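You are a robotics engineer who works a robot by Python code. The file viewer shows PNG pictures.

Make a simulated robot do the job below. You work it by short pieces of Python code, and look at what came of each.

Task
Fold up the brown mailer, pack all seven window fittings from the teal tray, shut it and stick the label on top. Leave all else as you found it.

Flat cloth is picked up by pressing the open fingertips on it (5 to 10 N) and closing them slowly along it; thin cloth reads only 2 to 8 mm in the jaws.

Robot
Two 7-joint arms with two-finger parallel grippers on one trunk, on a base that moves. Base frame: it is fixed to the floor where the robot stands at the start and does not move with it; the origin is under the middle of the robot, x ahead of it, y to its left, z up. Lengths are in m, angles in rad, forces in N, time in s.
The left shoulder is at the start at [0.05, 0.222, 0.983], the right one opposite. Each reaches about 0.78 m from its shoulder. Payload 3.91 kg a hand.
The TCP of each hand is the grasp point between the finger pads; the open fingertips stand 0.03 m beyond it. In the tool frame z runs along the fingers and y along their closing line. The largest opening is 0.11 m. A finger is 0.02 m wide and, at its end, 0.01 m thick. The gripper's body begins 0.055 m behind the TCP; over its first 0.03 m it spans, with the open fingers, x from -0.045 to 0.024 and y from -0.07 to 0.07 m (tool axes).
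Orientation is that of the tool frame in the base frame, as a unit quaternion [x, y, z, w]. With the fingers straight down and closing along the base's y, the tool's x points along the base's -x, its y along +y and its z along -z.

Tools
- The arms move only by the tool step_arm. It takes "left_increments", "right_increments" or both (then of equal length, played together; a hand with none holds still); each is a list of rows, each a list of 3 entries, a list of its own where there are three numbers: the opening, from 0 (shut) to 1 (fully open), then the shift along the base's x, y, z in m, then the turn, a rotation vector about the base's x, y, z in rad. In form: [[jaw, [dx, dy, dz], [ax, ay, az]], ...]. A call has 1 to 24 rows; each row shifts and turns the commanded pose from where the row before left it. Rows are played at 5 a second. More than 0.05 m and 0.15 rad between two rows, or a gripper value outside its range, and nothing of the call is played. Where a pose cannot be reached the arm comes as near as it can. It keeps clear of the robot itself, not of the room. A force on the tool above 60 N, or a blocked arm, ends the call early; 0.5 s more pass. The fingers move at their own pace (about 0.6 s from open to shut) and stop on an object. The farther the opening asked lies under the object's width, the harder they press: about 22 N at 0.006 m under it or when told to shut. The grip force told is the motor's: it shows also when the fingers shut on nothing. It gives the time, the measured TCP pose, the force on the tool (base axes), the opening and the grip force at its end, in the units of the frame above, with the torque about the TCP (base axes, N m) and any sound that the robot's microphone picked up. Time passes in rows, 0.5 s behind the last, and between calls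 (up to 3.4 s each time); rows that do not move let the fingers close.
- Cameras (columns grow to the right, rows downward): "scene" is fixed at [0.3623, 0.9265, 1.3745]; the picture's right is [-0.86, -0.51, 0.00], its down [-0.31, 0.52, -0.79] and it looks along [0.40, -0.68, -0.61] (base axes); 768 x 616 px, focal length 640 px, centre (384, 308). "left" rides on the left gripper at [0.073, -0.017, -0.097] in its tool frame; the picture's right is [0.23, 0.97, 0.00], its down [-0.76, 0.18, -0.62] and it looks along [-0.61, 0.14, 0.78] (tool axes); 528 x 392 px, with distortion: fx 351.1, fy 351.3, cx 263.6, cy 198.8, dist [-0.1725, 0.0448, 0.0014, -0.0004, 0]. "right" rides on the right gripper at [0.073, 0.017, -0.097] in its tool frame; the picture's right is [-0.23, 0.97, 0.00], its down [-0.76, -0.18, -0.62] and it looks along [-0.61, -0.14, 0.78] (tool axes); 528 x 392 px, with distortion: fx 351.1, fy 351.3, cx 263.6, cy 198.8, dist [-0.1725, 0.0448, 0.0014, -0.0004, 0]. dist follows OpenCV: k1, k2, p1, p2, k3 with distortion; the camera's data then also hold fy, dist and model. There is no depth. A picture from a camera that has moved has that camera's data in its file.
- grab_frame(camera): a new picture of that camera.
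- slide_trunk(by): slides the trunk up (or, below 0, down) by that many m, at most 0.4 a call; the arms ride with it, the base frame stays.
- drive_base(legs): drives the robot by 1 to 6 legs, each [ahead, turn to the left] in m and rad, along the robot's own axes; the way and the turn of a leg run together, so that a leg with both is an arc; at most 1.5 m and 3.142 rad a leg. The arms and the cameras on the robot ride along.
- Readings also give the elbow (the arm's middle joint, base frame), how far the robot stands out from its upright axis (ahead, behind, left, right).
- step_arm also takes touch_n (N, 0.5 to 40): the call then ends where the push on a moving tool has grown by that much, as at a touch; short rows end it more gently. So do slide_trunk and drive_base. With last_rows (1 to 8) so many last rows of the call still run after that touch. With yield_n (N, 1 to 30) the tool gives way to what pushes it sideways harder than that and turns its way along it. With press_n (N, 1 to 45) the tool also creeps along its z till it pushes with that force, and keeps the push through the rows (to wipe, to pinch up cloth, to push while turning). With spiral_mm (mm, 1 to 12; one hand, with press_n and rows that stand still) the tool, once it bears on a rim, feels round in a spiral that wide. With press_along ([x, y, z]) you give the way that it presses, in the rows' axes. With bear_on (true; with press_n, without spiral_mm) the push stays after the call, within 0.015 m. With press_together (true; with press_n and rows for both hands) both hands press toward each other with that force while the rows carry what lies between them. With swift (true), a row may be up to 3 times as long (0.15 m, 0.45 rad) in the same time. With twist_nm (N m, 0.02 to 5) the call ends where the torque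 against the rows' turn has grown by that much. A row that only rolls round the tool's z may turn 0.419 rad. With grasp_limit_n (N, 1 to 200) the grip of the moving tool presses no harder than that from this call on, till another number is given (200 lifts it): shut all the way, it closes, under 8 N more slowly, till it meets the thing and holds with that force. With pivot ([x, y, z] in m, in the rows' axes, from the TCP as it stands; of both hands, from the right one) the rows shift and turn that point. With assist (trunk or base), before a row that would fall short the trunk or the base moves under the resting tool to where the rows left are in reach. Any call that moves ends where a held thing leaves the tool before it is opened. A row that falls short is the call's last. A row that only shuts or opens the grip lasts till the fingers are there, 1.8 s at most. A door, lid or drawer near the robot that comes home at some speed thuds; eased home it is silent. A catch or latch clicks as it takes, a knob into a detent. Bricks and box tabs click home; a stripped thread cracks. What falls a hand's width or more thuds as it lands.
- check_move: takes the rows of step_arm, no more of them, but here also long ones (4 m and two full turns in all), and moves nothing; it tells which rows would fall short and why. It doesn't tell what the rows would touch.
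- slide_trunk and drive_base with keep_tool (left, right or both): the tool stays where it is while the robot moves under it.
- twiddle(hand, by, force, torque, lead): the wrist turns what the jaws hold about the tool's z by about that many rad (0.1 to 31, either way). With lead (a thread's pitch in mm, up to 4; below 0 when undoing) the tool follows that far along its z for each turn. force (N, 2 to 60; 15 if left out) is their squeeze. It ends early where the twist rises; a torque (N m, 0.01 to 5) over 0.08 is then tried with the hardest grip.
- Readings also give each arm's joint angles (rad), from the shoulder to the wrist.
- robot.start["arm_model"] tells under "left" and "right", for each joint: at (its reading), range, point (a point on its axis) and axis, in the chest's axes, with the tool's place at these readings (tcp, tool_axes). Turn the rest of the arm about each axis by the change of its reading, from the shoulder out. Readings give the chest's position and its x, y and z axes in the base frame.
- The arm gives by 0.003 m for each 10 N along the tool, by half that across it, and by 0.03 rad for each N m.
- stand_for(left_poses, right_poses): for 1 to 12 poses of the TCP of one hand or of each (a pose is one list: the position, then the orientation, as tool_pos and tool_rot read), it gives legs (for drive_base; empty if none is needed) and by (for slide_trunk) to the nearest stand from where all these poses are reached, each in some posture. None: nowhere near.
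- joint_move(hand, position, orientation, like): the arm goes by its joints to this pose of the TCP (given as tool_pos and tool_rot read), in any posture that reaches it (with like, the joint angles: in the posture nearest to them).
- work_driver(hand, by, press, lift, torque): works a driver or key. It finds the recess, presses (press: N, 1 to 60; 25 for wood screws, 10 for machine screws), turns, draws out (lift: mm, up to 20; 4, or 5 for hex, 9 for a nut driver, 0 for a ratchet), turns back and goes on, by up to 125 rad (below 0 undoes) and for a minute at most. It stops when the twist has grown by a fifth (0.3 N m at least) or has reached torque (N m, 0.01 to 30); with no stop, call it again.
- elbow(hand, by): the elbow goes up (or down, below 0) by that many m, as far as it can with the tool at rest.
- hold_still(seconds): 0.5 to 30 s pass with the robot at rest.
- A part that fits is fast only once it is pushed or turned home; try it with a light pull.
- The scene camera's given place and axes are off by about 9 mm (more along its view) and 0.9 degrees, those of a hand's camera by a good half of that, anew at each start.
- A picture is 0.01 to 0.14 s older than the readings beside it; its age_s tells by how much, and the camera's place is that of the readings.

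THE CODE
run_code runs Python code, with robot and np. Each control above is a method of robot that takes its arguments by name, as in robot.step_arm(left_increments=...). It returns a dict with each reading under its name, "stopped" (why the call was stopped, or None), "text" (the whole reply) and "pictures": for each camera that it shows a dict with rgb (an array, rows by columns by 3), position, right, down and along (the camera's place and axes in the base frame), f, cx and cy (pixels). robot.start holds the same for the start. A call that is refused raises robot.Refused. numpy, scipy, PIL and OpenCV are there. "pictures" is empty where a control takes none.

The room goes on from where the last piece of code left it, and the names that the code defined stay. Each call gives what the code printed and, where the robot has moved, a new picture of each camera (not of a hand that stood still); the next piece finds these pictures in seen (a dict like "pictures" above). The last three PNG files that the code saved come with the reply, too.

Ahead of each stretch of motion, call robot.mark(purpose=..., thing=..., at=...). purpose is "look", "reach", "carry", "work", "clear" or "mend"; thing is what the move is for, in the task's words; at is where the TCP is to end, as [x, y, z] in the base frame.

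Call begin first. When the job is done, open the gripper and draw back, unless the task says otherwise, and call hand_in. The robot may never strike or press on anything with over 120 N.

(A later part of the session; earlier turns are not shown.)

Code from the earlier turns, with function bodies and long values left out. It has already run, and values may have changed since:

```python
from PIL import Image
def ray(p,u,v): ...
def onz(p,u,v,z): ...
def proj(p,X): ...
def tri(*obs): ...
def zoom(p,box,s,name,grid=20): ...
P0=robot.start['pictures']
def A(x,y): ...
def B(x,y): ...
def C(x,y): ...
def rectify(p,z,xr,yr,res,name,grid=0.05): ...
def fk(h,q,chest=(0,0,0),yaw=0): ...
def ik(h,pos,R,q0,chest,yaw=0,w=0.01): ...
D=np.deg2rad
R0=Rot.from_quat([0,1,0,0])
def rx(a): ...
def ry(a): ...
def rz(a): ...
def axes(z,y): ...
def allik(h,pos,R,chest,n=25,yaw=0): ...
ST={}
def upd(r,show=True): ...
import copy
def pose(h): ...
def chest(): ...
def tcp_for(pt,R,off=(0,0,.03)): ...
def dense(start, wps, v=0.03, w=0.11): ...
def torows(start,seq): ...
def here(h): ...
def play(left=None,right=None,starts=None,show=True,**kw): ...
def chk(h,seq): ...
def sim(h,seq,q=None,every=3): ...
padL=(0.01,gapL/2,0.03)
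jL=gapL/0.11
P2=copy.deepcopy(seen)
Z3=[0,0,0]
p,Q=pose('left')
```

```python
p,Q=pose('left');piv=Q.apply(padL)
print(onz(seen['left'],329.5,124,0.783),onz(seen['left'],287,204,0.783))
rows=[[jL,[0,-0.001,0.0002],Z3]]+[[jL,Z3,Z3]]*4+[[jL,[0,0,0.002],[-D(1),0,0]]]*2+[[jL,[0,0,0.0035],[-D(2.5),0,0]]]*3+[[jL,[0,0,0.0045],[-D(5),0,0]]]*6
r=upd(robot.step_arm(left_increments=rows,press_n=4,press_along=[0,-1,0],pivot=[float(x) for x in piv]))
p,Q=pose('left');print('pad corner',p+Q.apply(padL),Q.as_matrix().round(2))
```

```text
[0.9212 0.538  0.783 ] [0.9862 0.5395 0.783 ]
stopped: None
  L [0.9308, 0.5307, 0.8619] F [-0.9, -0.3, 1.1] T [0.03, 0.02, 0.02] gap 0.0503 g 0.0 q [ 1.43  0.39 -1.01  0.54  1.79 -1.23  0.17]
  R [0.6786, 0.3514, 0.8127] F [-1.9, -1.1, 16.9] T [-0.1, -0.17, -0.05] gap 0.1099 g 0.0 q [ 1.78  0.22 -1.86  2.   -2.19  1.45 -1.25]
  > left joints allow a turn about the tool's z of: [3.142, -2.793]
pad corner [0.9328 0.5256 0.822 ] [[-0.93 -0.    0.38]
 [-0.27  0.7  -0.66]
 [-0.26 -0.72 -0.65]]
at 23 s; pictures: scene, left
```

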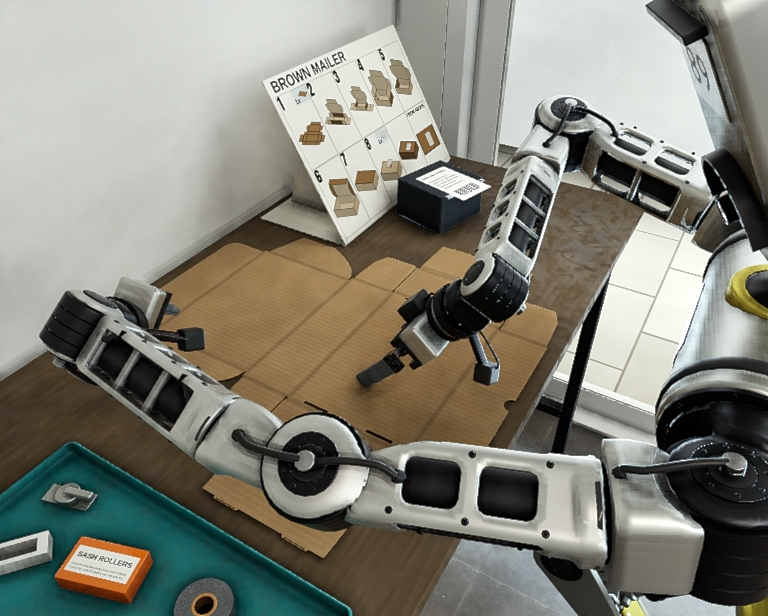

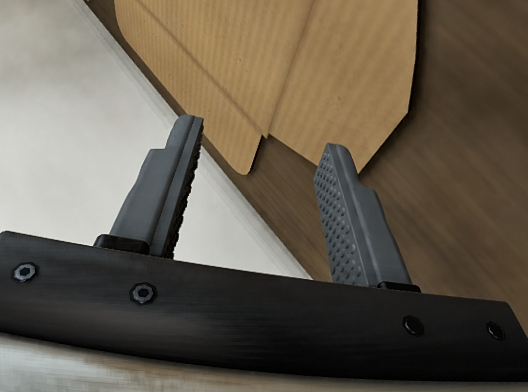

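```python
P3=copy.deepcopy(seen)
print(r['text'])
zoom(P3['left'],(100,0,440,220),4,'a.png',20)
a0=P0['scene']['rgb'].astype(int);a1=P3['scene']['rgb'].astype(int)
im=np.dstack([a0[...,0],a1[...,0],a1[...,0]]).astype(np.uint8)
Image.fromarray(im).crop((120,220,570,570)).resize((1350,1050),Image.BICUBIC).save('b.png')
```

```text
time_s: 23.4
left_tool_pos: [0.9308, 0.5307, 0.8619]
left_tool_rot: [-0.075, 0.905, -0.381, 0.176]
left_ft_force: [-0.9, -0.3, 1.1]
left_wrist_torque: [0.03, 0.02, 0.02]
left_finger_gap: 0.0503
left_grasp_force: 0.0
left_joint angles: [1.429, 0.387, -1.007, 0.538, 1.794, -1.229, 0.166]
left_elbow: [0.5743, 0.6644, 0.9543]
right_tool_pos: [0.6786, 0.3514, 0.8127]
right_tool_rot: [0.003, 0.937, -0.002, 0.35]
right_ft_force: [-1.9, -1.1, 16.9]
right_still pressing with: 18
right_wrist_torque: [-0.1, -0.17, -0.05]
right_finger_gap: 0.1099
right_grasp_force: 0.0
right_joint angles: [1.777, 0.22, -1.855, 2.0, -2.19, 1.452, -1.251]
right_elbow: [0.5802, 0.0752, 1.0394]
left joints allow a turn about the tool's z of: [3.142, -2.793]
trunk travel left (down, up): [-0.225, 0.257]
robot x, y, heading: [0.2426, 0.3446, -0.009]
stands out: [0.71, 0.293, 0.386, 0.33]
chest position: [0.2403, 0.3472, 0.9838]
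chest axes: [[1.0, -0.0063, 0.0014], [0.0063, 1.0, 0.0002], [-0.0014, -0.0002, 1.0]]
at 23 s; pictures: a.png, b.png
```

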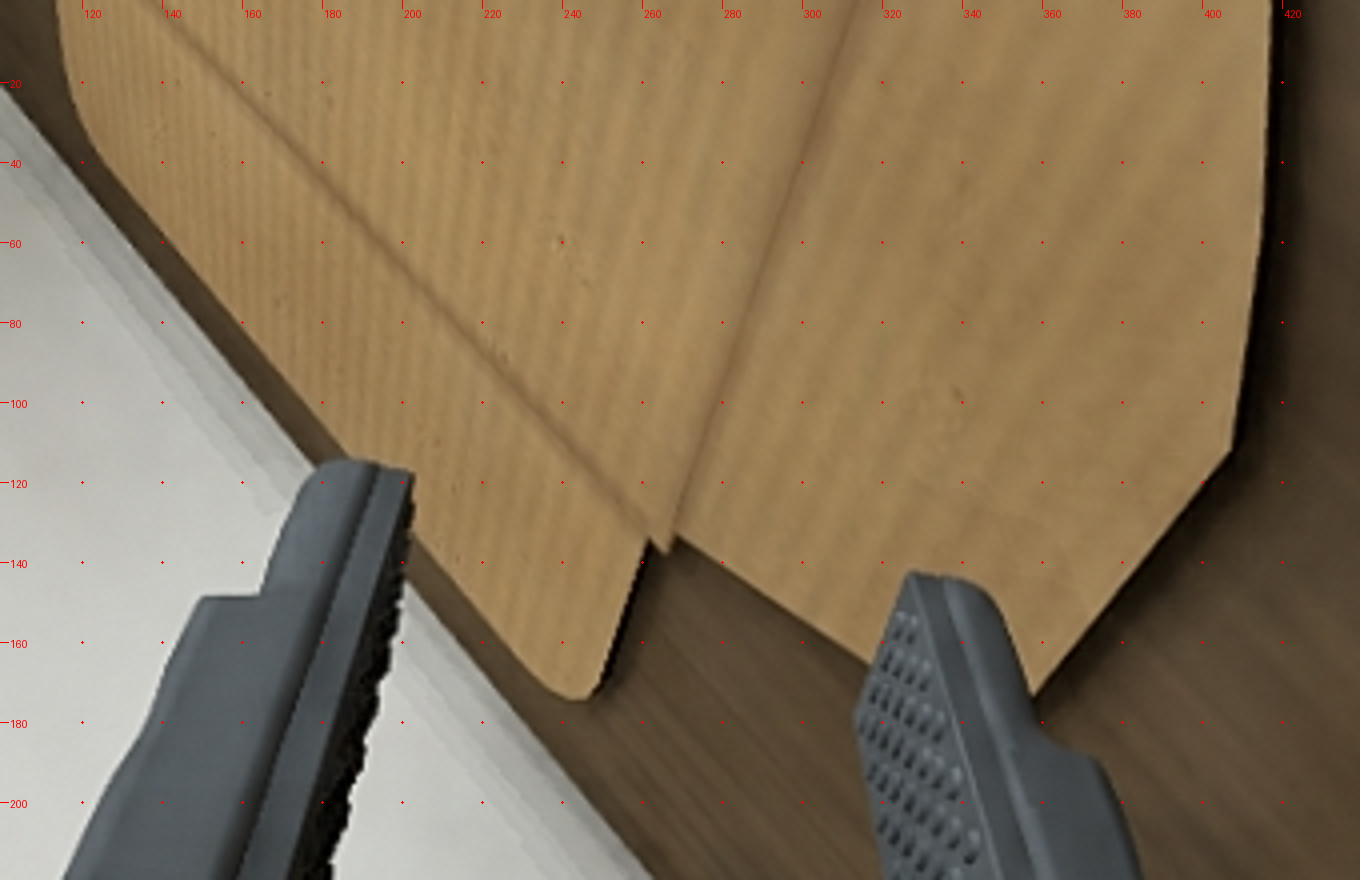

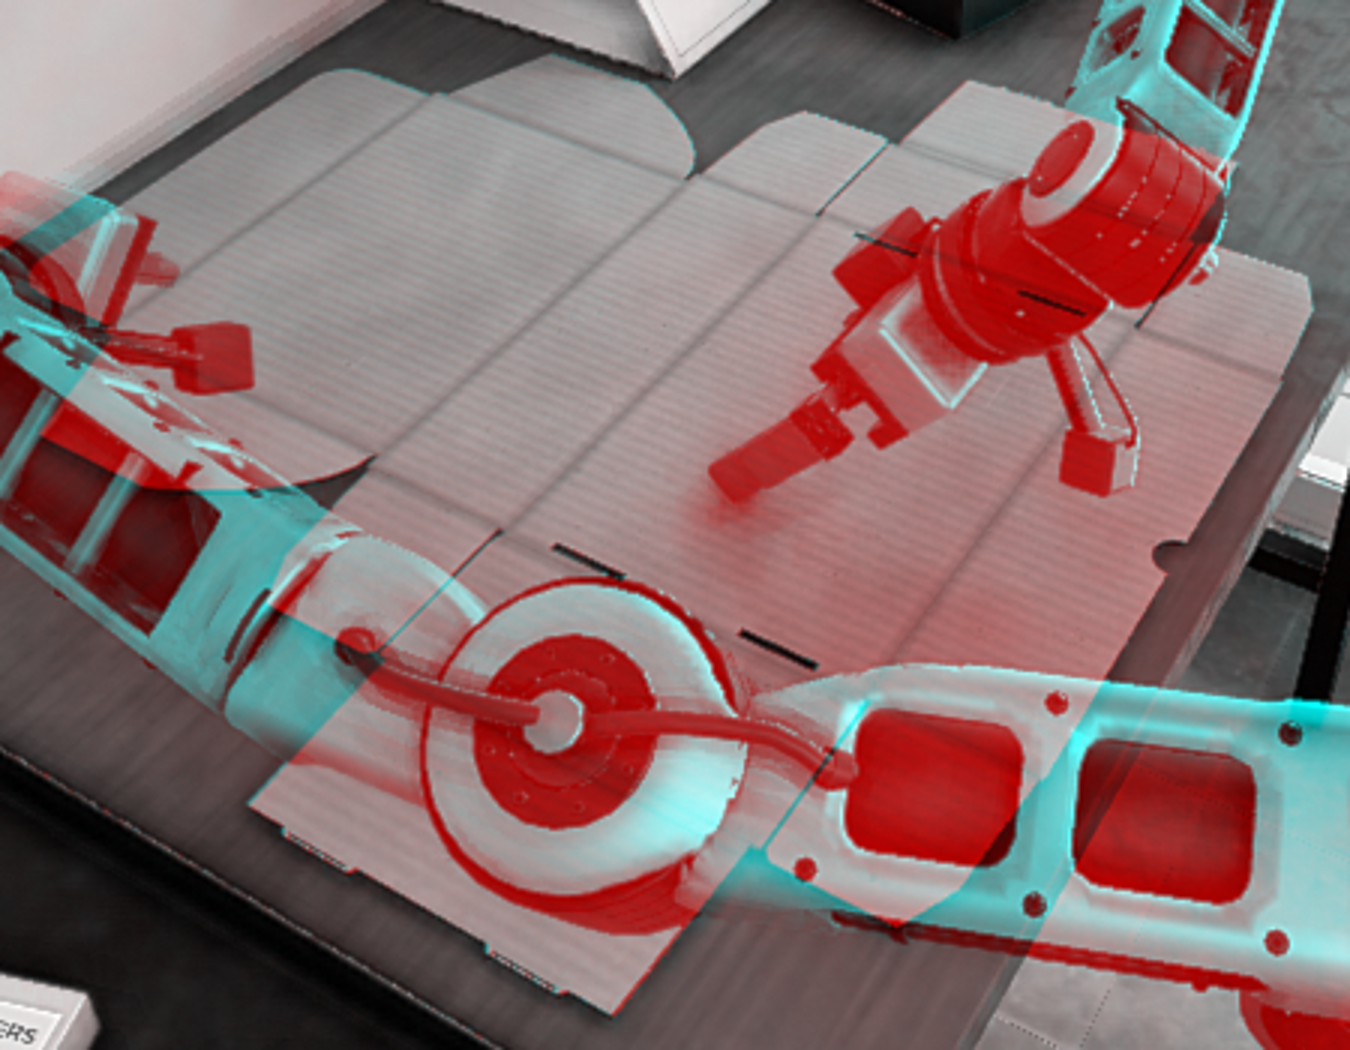

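```python
print(tri((P2['left'],296.3,105.3),(P3['left'],407.3,111.8)),tri((P2['left'],262.8,188.2),(P3['left'],357.3,173.3)))
for z in (0.780,0.783,0.786):
    print(z,'c1',onz(P3['left'],407.3,111.8,z),'c2',onz(P3['left'],357.3,173.3,z),'lid',onz(P3['left'],266,137.5,z),'hinge',onz(P3['left'],312,0,z))
    print('   P2 c1',onz(P2['left'],296.3,105.3,z),'c2',onz(P2['left'],262.8,188.2,z))
# hand camera check: seen pad corners vs. model
for nm,(u,v),off in [('outer near',(326.8,142.5),(0.01,0.0252,0.03)),('inner near',(202.8,117.8),(0.01,-0.0252,0.03)),('outer far',(312.5,178),(-0.01,0.0252,0.03))]:
    p,Q=pose('left');o,d=ray(P3['left'],u,v);X=p+Q.apply(off);t=(X-o)@d;print(nm,Q.inv().apply(o+t*d-p))
```

```text
(array([0.9203, 0.5378, 0.7869]), [0.0016, 0.0016]) (array([0.9627, 0.5379, 0.7974]), [0.0011, 0.0011])
0.78 c1 [0.9271 0.5355 0.78  ] c2 [0.9807 0.5351 0.78  ] lid [1.0255 0.466  0.78  ] hinge [0.9158 0.4642 0.78  ]
   P2 c1 [0.9247 0.5394 0.78  ] c2 [0.9918 0.54   0.78  ]
0.783 c1 [0.9249 0.5361 0.783 ] c2 [0.9774 0.5358 0.783 ] lid [1.0212 0.4681 0.783 ] hinge [0.9139 0.4664 0.783 ]
   P2 c1 [0.9219 0.539  0.783 ] c2 [0.9871 0.5395 0.783 ]
0.786 c1 [0.9227 0.5368 0.786 ] c2 [0.9741 0.5364 0.786 ] lid [1.0169 0.4703 0.786 ] hinge [0.9119 0.4686 0.786 ]
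   P2 c1 [0.9191 0.5385 0.786 ] c2 [0.9823 0.5391 0.786 ]
outer near [0.0086 0.0247 0.0295]
inner near [ 0.0083 -0.0263  0.0291]
outer far [-0.0102  0.0246  0.0301]
at 23 s; pictures: none, as the robot has not moved
```

```python
robot.mark(purpose='mend',thing='brown mailer lid flap (edge slipped off)',at=[0.935,0.52,0.814])
RL=rx(-5)*ry(-22)*R0
seq=dense(here('left'),[(tcp_for([0.938,0.545,0.795],RL,padL),RL,jL,7),(tcp_for([0.938,0.544,0.7835],RL,padL),RL,jL,2),(tcp_for([0.938,0.5435,0.7803],RL,padL),RL,jL,2)])
r=play(seq)
p,Q=pose('left');print('pad corner',p+Q.apply(padL))
P4=copy.deepcopy(seen)
```

```text
stopped: None
  L [0.9366, 0.5217, 0.8139] F [1.6, 0.2, 2.0] T [0.06, -0.03, -0.09] gap 0.0501 g 0.1 q [ 1.52  0.22 -1.36  0.57  1.32 -1.24  0.36]
  R [0.6786, 0.3514, 0.8127] F [-1.7, -2.6, 16.7] T [-0.02, -0.16, 0.0] gap 0.1099 g 0.1 q [ 1.78  0.22 -1.86  2.   -2.19  1.45 -1.25]
  > left joints allow a turn about the tool's z of: [3.316, -2.618]
pad corner [0.9388 0.544  0.7804]
at 26 s; pictures: scene, left
```

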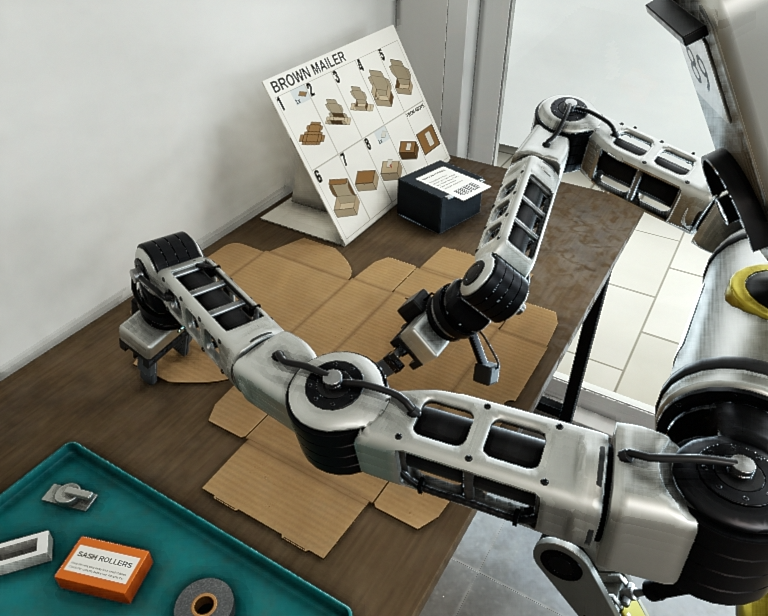

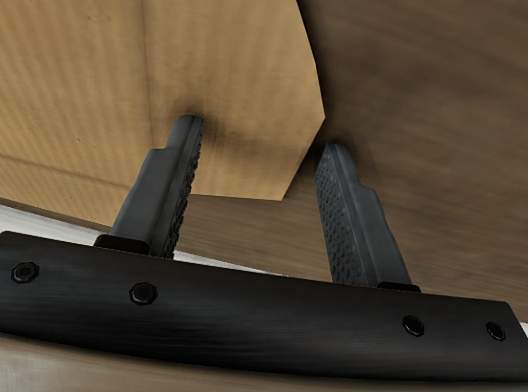

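```python
zoom(seen['left'],(260,80,380,220),8,'a.png',20)
```

```text
at 26 s; pictures: a.png
```

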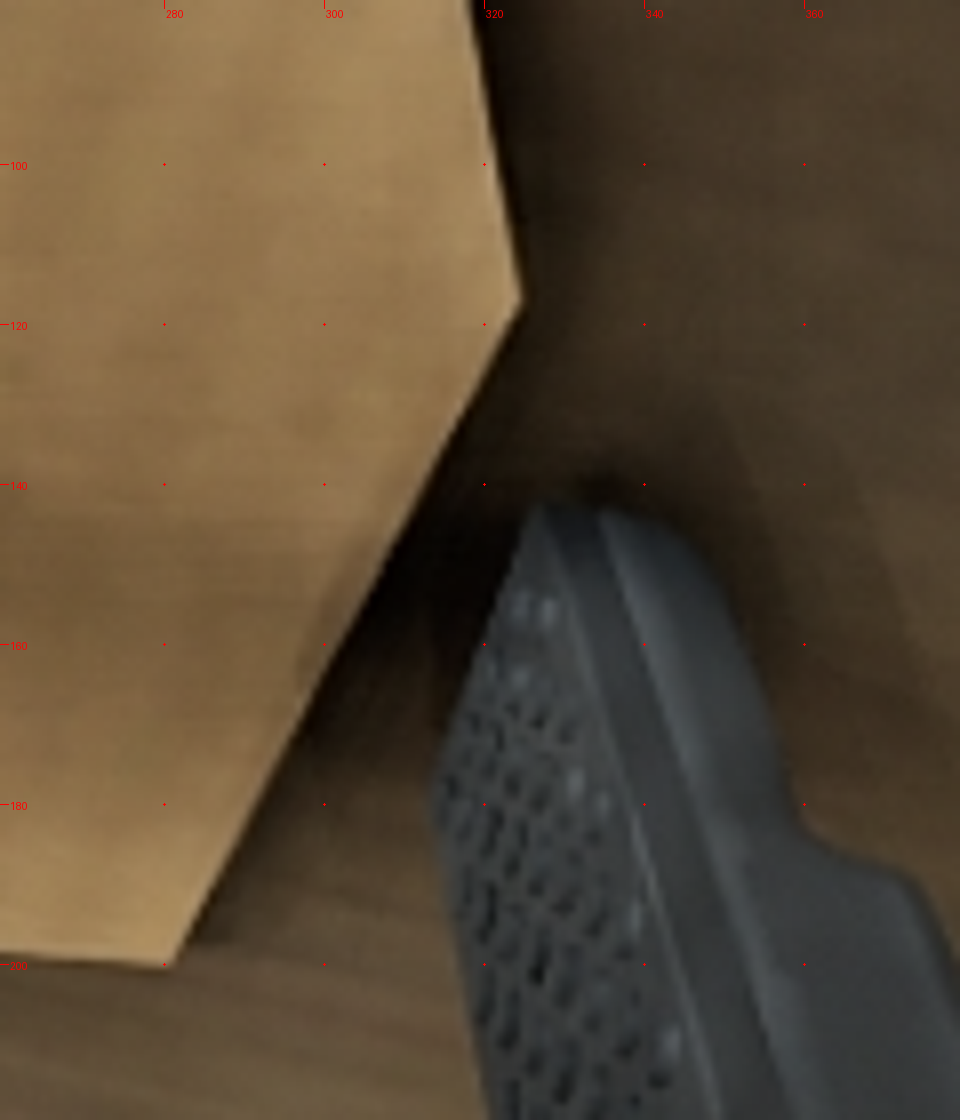

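```python
rows=[[jL,[0,-0.002,0.0001],Z3]]*2+[[jL,Z3,Z3]]*7
r=upd(robot.step_arm(left_increments=rows,press_n=5,press_along=[0,-1,0]))
p,Q=pose('left');print('pad corner',p+Q.apply(padL))
zoom(r['pictures']['left'],(260,80,380,220),8,'a.png',20)
```

```text
stopped: None
  L [0.9368, 0.516, 0.8131] F [-0.3, 5.3, 2.4] T [0.26, -0.05, -0.01] gap 0.0517 g 2.7 q [ 1.52  0.2  -1.36  0.56  1.31 -1.25  0.37]
  R [0.6786, 0.3514, 0.8127] F [-1.5, -2.1, 16.9] T [-0.07, -0.18, -0.03] gap 0.1099 g 0.0 q [ 1.78  0.22 -1.86  2.   -2.19  1.45 -1.25]
  > left joints allow a turn about the tool's z of: [3.316, -2.618]
pad corner [0.9388 0.5386 0.7798]
Traceback (most recent call last):
  File "code23", line 5, in <module>
    zoom(r['pictures']['left'],(260,80,380,220),8,'a.png',20)
         ~~~~~~~~~~~~~^^^^^^^^
KeyError: 'left'
at 28 s; pictures: scene, left
```

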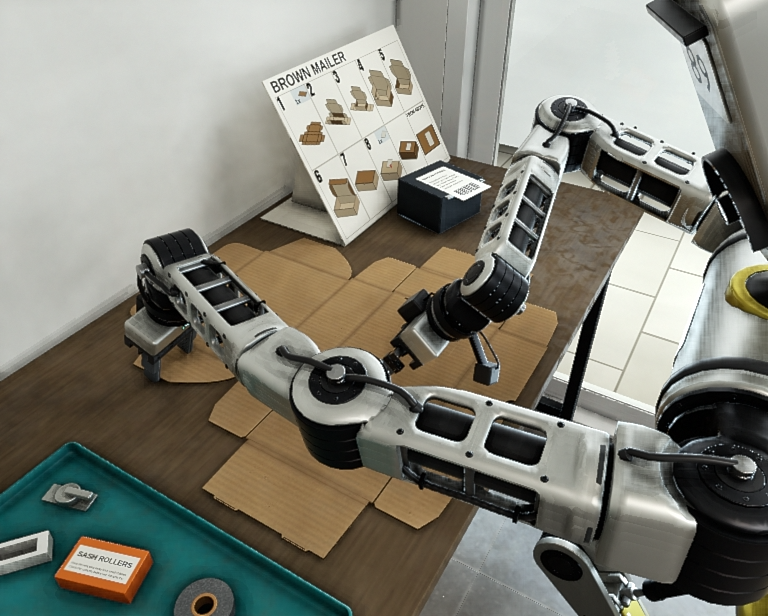

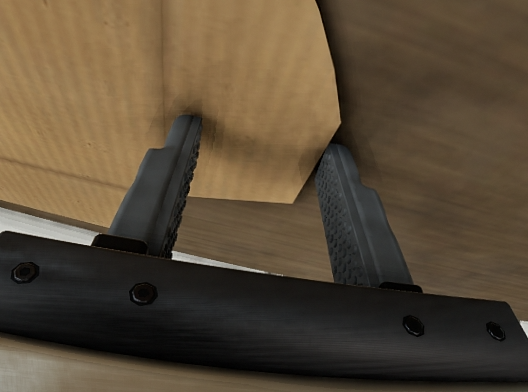

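```python
robot.mark(purpose='work',thing='fold up the lid flap',at=[0.937,0.515,0.825])
rows=[[jL,[0,0,0.0007],Z3]]*2+[[jL,[0,0,0.0015],Z3]]*2+[[jL,[0,0,0.002],Z3]]*3+[[jL,Z3,Z3]]*2
r=upd(robot.step_arm(left_increments=rows,press_n=5,press_along=[0,-1,0]))
p,Q=pose('left');print('pad corner',p+Q.apply(padL))
```

```text
stopped: None
  L [0.9352, 0.5149, 0.8224] F [2.2, 4.3, -1.0] T [0.17, -0.03, -0.03] gap 0.0517 g 2.2 q [ 1.54  0.2  -1.35  0.55  1.31 -1.26  0.36]
  R [0.6786, 0.3514, 0.8127] F [-2.4, -3.2, 17.1] T [-0.09, -0.15, -0.06] gap 0.1099 g 0.0 q [ 1.78  0.22 -1.86  2.   -2.19  1.45 -1.25]
  > left joints allow a turn about the tool's z of: [3.316, -2.618]
pad corner [0.9372 0.5374 0.789 ]
at 30 s; pictures: scene, left
```

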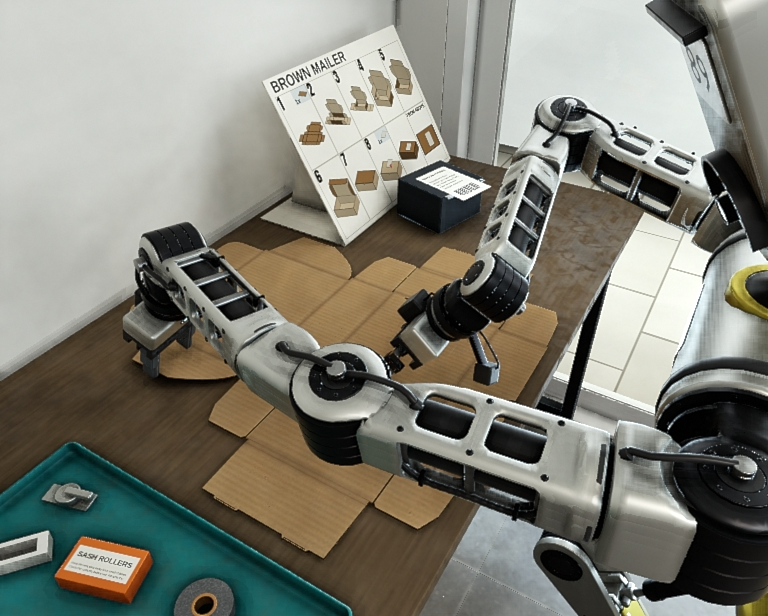

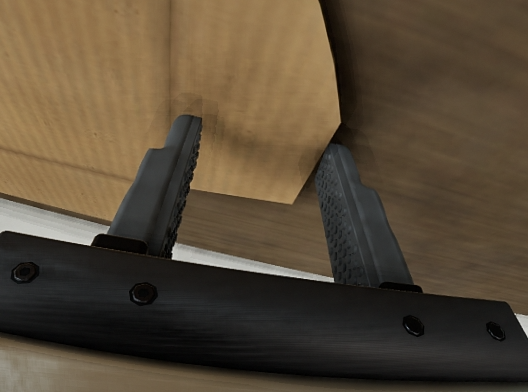

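```python
def arc_press(h,jaw,u,L,a0,a1,n,N,extra=(0,0,0),show=True,still=0):
    # u: horizontal unit vector from hinge to free edge; edge at hinge+L(cos a*u+sin a*z)
    u=np.array(u,float);e=lambda a:np.cos(D(a))*u+np.sin(D(a))*np.array([0,0,1.])
    an=np.linspace(a0,a1,n+1)
    rows=[[jaw,[float(x) for x in L*(e(an[i+1])-e(an[i]))+np.array(extra)/n],Z3] for i in range(n)]+[[jaw,Z3,Z3]]*still
    return upd(robot.step_arm(**{h+'_increments':rows},press_n=N,press_along=[float(x) for x in -e((a0+a1)/2)]),show)
r=arc_press('left',jL,[0,1,0],0.070,7,30,7,5,extra=(0.0005,0,0),still=2)
p,Q=pose('left');print('pad corner',p+Q.apply(padL))
```

```text
stopped: None
  L [0.9375, 0.4957, 0.8475] F [0.8, -0.3, 0.3] T [0.03, -0.02, 0.0] gap 0.0502 g 0.1 q [ 1.58  0.14 -1.33  0.49  1.31 -1.3   0.36]
  R [0.6786, 0.3511, 0.8127] F [-2.9, -3.5, 17.9] T [-0.06, -0.16, -0.15] gap 0.1098 g 0.1 q [ 1.78  0.22 -1.86  2.   -2.19  1.46 -1.25]
  > left joints allow a turn about the tool's z of: [3.316, -2.618]
pad corner [0.9397 0.5179 0.8139]
at 32 s; pictures: scene, left
```

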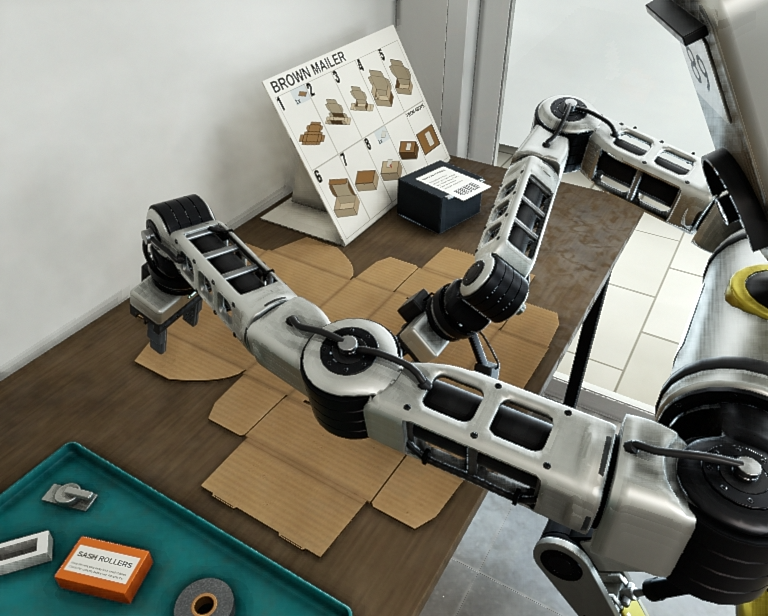

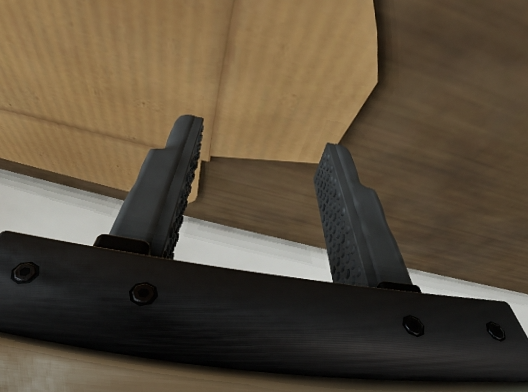

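```python
P5=copy.deepcopy(seen)
def scal(p):
    q=dict(p); q['position']=np.array(p['position'])+[0,0,0.005]; return q
zoom(P5['left'],(160,0,420,220),5,'a.png',20)
zoom(P5['scene'],(120,300,300,440),7,'b.png',20)
rectify(scal(P5['scene']),0.783,(0.45,1.15),(-0.0,0.72),0.0006,'c.png')
```

```text
at 32 s; pictures: a.png, b.png, c.png
```

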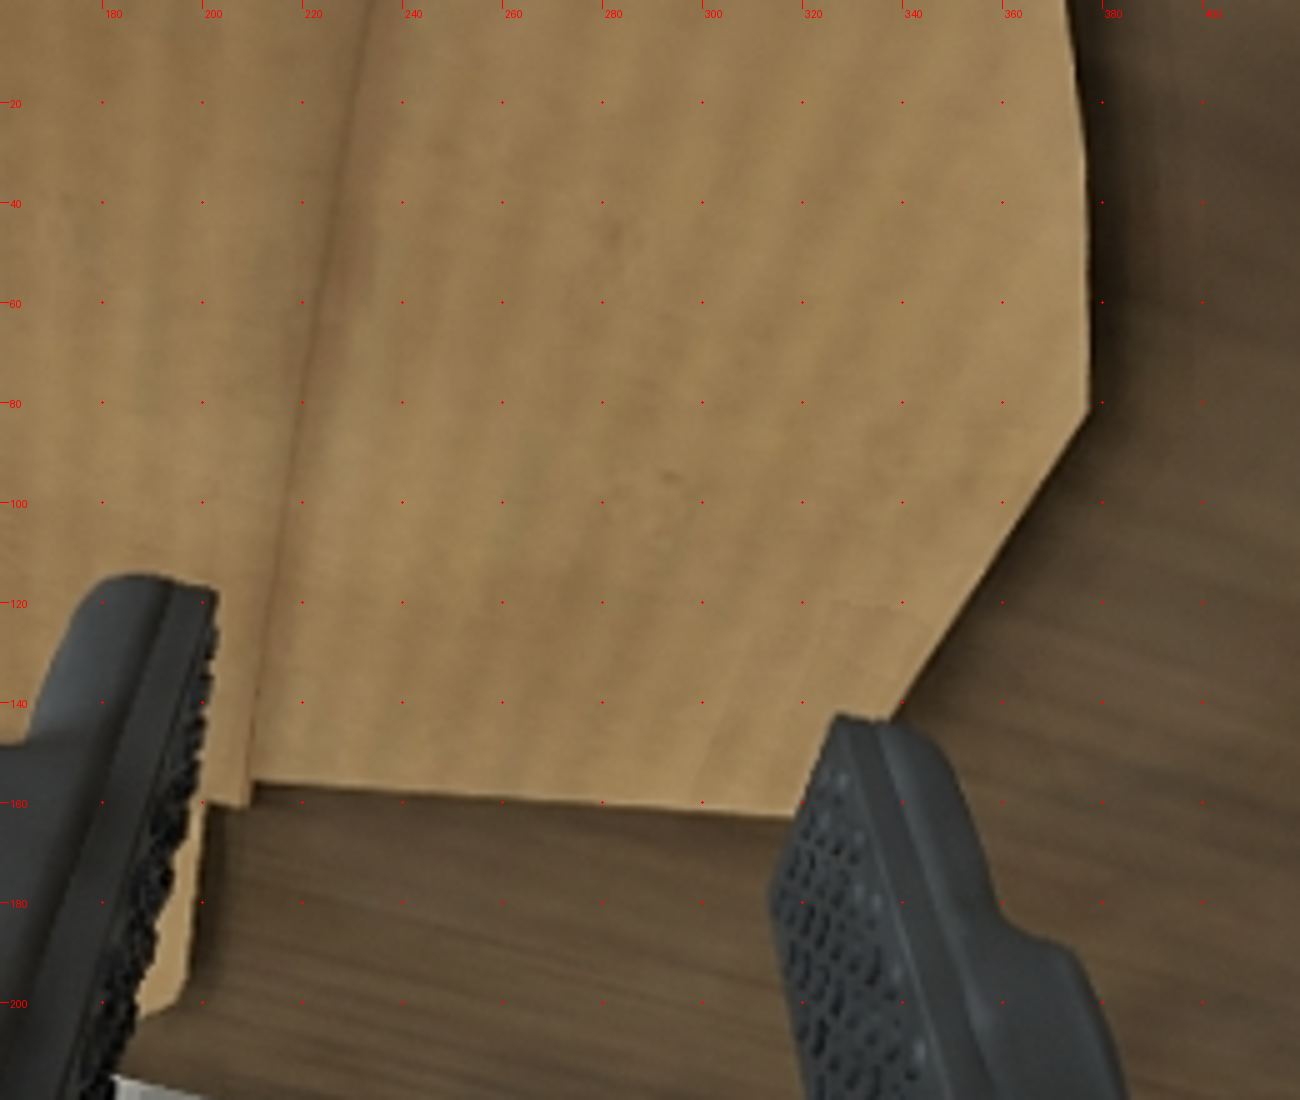

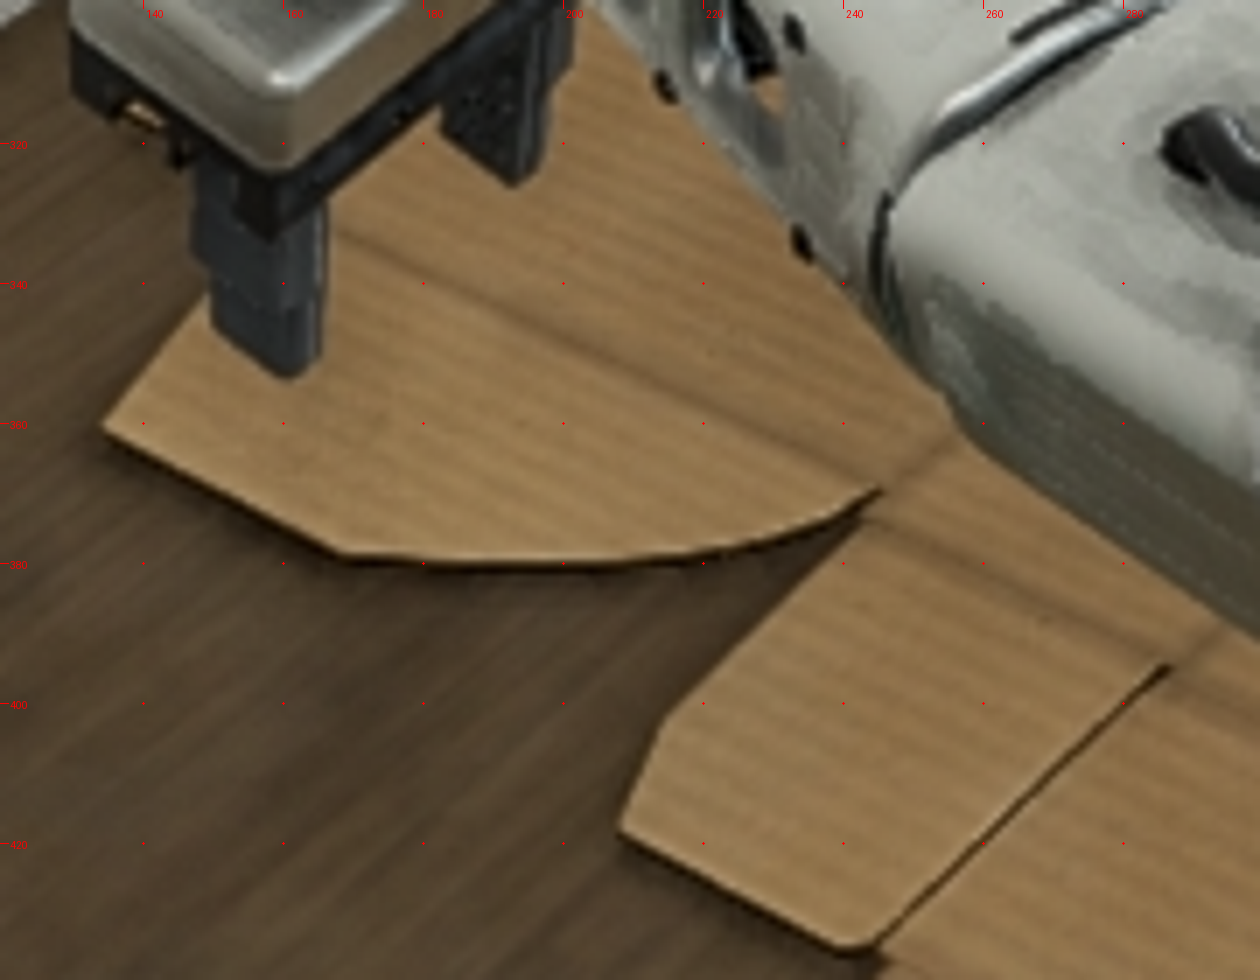

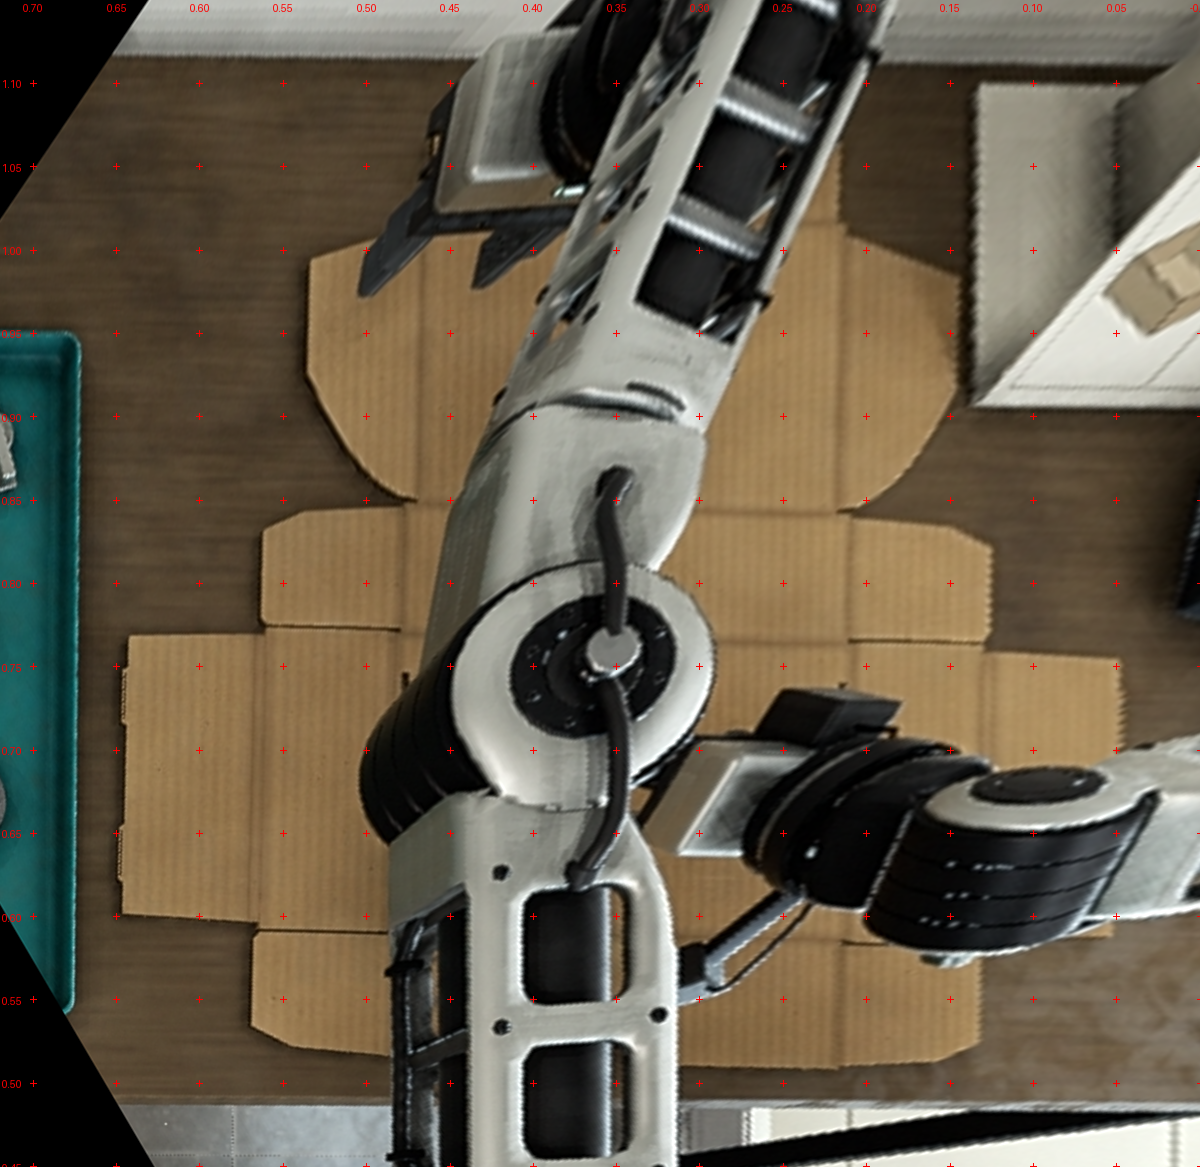

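```python
print(ST['right_tool_rot'])
robot.mark(purpose='reach',thing='brown mailer back ear',at=[0.803,0.533,0.813])
RL2=rx(-4)*R0;jL=0.07/0.11;padE=(0,0.035,0.03)
seq=dense(here('left'),[(tcp_for([0.803,0.570,0.800],RL2,padE),RL2,jL,6),(tcp_for([0.803,0.5685,0.785],RL2,padE),RL2,jL,2),(tcp_for([0.803,0.567,0.7803],RL2,padE),RL2,jL,2)])
r=play(seq)
robot.mark(purpose='work',thing='hold down the mailer base',at=[0.678,0.351,0.812])
r=upd(robot.step_arm(right_increments=[[1,Z3,Z3]]*3,press_n=26,press_along=[0,0,-1],bear_on=True))
p,Q=pose('left');print('pad',p+Q.apply(padE))
```

```text
[0.005, 0.937, -0.001, 0.35]
stopped: None
  L [0.8039, 0.5353, 0.8126] F [-1.2, 0.9, 2.3] T [0.13, 0.03, 0.05] gap 0.0704 g 0.2 q [ 1.47  0.51 -1.31  1.15  1.46 -1.69  0.63]
  R [0.6786, 0.3512, 0.8127] F [-1.8, -3.0, 16.2] T [-0.08, -0.16, -0.2] gap 0.1098 g 0.0 q [ 1.77  0.22 -1.86  2.   -2.19  1.46 -1.25]
  > left joints allow a turn about the tool's z of: [3.491, -2.269]
stopped: None
  L [0.8039, 0.534, 0.8137] F [-0.4, 1.3, 1.0] T [0.14, -0.02, -0.02] gap 0.0711 g 0.5 q [ 1.47  0.51 -1.32  1.15  1.46 -1.69  0.63]
  R [0.679, 0.3507, 0.8129] F [-3.9, -5.8, 27.1] T [-0.17, -0.26, -0.2] gap 0.1098 g 0.0 q [ 1.77  0.22 -1.86  2.   -2.2   1.46 -1.24]
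  > right joints allow a turn about the tool's z of: [4.887, -2.094]
pad [0.8036 0.567  0.7815]
at 36 s; pictures: scene, left
```

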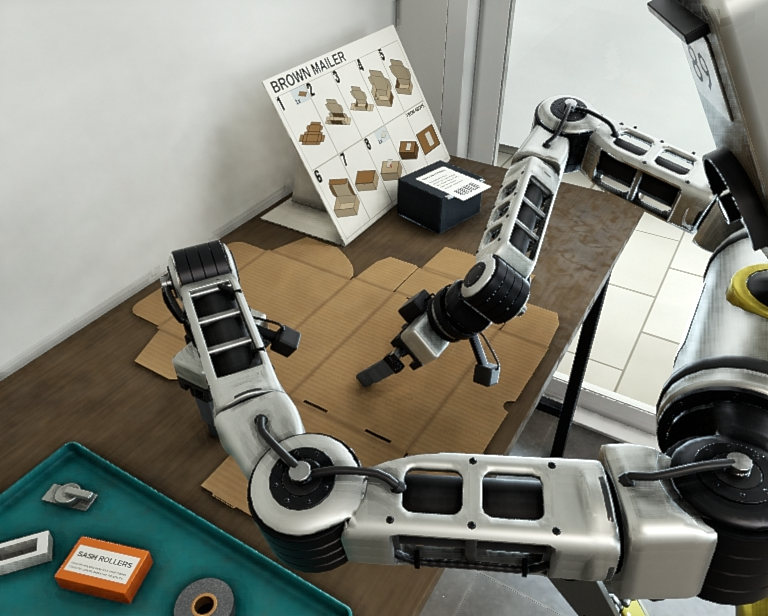

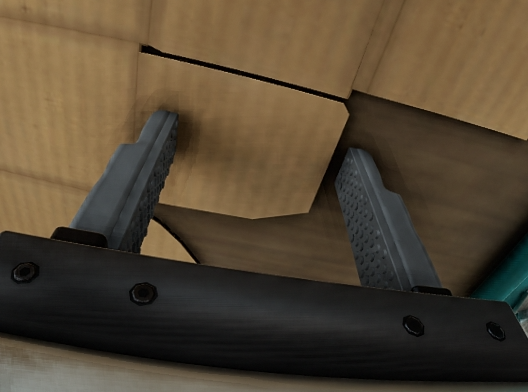

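```python
robot.mark(purpose='work',thing='lift the back ear',at=[0.803,0.525,0.84])
rows=[[jL,[0,-0.002,-0.0007],Z3]]*2+[[jL,Z3,Z3]]*6
r=upd(robot.step_arm(left_increments=rows,press_n=8,press_along=[0,-1,0]))
p,Q=pose('left');print('pad',p+Q.apply(padE))
if ST['left_ft_force'][1]>6:
    r=arc_press('left',jL,[0,1,0],0.084,0,18,9,8,still=3)
    p,Q=pose('left');print('pad',p+Q.apply(padE))
```

```text
stopped: None
  L [0.8038, 0.5272, 0.8123] F [-1.7, 8.6, 2.5] T [0.38, 0.04, -0.07] gap 0.0722 g 3.5 q [ 1.47  0.49 -1.32  1.14  1.45 -1.69  0.65]
  R [0.679, 0.3507, 0.8129] F [-1.8, -6.3, 25.8] T [-0.08, -0.28, -0.19] gap 0.1098 g 0.0 q [ 1.77  0.22 -1.86  2.   -2.21  1.46 -1.24]
  > left joints allow a turn about the tool's z of: [3.491, -2.269]
pad [0.8033 0.5605 0.7805]
stopped: None
  L [0.8038, 0.5236, 0.8375] F [-0.8, 7.9, 0.5] T [0.32, 0.03, -0.1] gap 0.0723 g 4.1 q [ 1.51  0.48 -1.3   1.13  1.46 -1.74  0.65]
  R [0.679, 0.3507, 0.8129] F [-3.2, -6.3, 25.8] T [-0.07, -0.24, -0.13] gap 0.1098 g 0.1 q [ 1.77  0.22 -1.86  2.   -2.2   1.46 -1.24]
  > left joints allow a turn about the tool's z of: [3.665, -2.269]
pad [0.8034 0.557  0.8057]
at 40 s; pictures: scene, left
```

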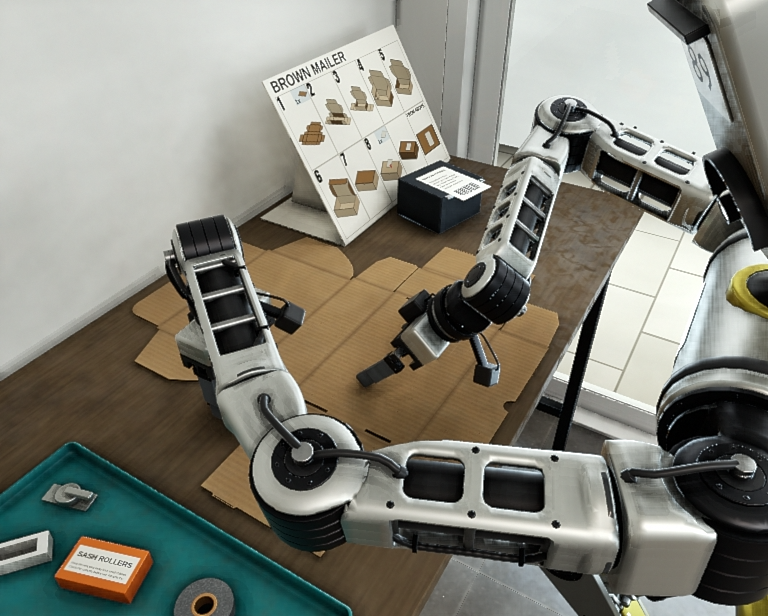

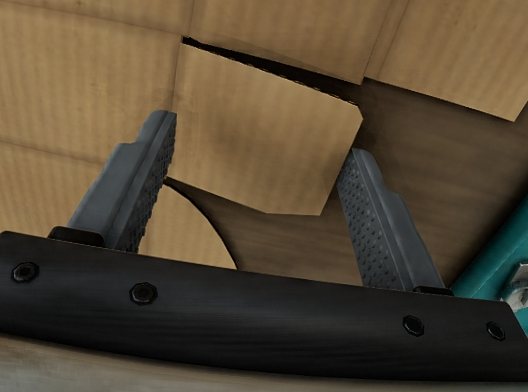

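```python
def TN(h,u,a):
    F=np.array(ST[h+'_ft_force']);u=np.array(u,float);e=np.cos(D(a))*u+np.sin(D(a))*np.array([0,0,1.]);t=-np.sin(D(a))*u+np.cos(D(a))*np.array([0,0,1.])
    return 'N %.1f T %.1f'%(F@e,-F@t)
r=arc_press('left',jL,[0,1,0],0.083,17,41,8,8,still=2)
p,Q=pose('left');print('pad',p+Q.apply(padE),TN('left',[0,1,0],39))
if np.linalg.norm(ST['left_ft_force'])>5:
    r=arc_press('left',jL,[0,1,0],0.083,41,66,8,7,still=3)
    p,Q=pose('left');print('pad',p+Q.apply(padE),TN('left',[0,1,0],64))
```

```text
stopped: None
  L [0.8037, 0.506, 0.8696] F [0.2, 5.5, 4.8] T [0.34, 0.03, -0.03] gap 0.0715 g 3.2 q [ 1.56  0.42 -1.28  1.09  1.48 -1.8   0.68]
  R [0.679, 0.3507, 0.8129] F [-2.3, -5.1, 27.4] T [-0.1, -0.28, -0.17] gap 0.1098 g 0.0 q [ 1.77  0.22 -1.86  2.   -2.21  1.46 -1.24]
  > left joints allow a turn about the tool's z of: [3.665, -2.269]
pad [0.8033 0.5394 0.8378] N 7.3 T -0.3
stopped: None
  L [0.8033, 0.4743, 0.8914] F [-1.3, 2.8, 5.5] T [0.26, 0.05, 0.09] gap 0.0714 g 1.0 q [ 1.6   0.34 -1.26  1.04  1.48 -1.83  0.71]
  R [0.679, 0.3507, 0.8129] F [-1.8, -5.8, 26.6] T [-0.13, -0.28, -0.18] gap 0.1098 g 0.1 q [ 1.77  0.22 -1.86  2.   -2.21  1.46 -1.24]
  > left joints allow a turn about the tool's z of: [3.665, -2.269]
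pad [0.8029 0.5074 0.8594] N 6.2 T 0.1
at 45 s; pictures: scene, left
```

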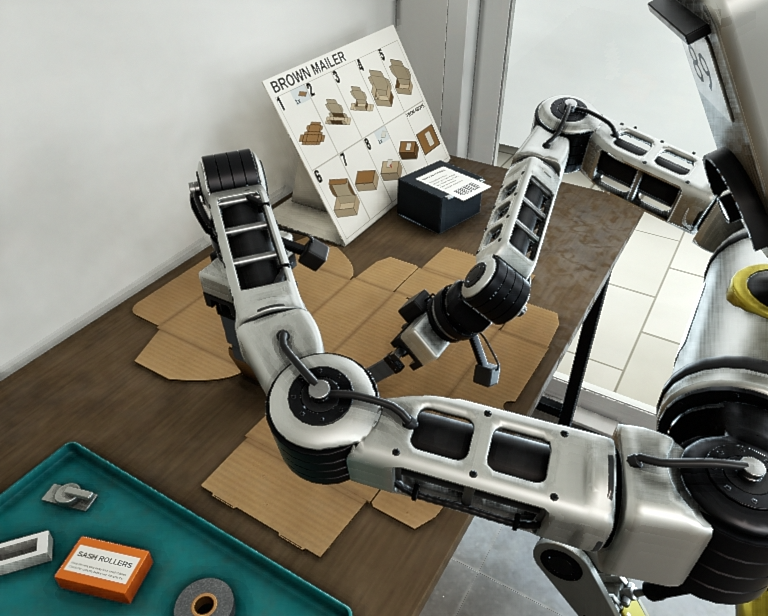

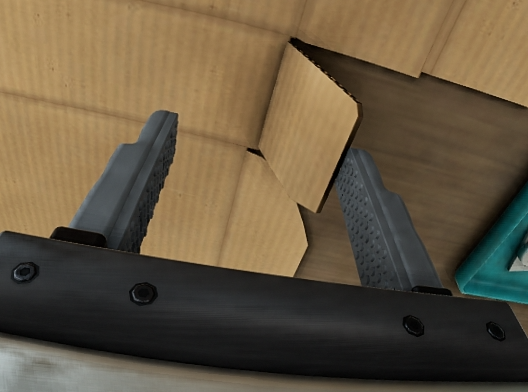

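```python
robot.mark(purpose='reach',thing='brown mailer back ear',at=[0.803,0.49,0.89])
r=upd(robot.step_arm(left_increments=[[jL,[0,0.002,0.003],Z3],[jL,[0,0.006,0.0],Z3],[jL,[0,0.008,-0.002],Z3]]))
```

```text
stopped: None
  L [0.8051, 0.4902, 0.8881] F [0.8, -0.7, -0.9] T [0.03, 0.0, 0.01] gap 0.0702 g 0.0 q [ 1.6   0.37 -1.25  1.05  1.48 -1.83  0.68]
  R [0.679, 0.3507, 0.8129] F [-1.7, -4.6, 27.0] T [-0.16, -0.25, -0.18] gap 0.1098 g 0.0 q [ 1.77  0.22 -1.86  2.   -2.2   1.46 -1.24]
  > left joints allow a turn about the tool's z of: [3.665, -2.269]
at 47 s; pictures: scene, left
```

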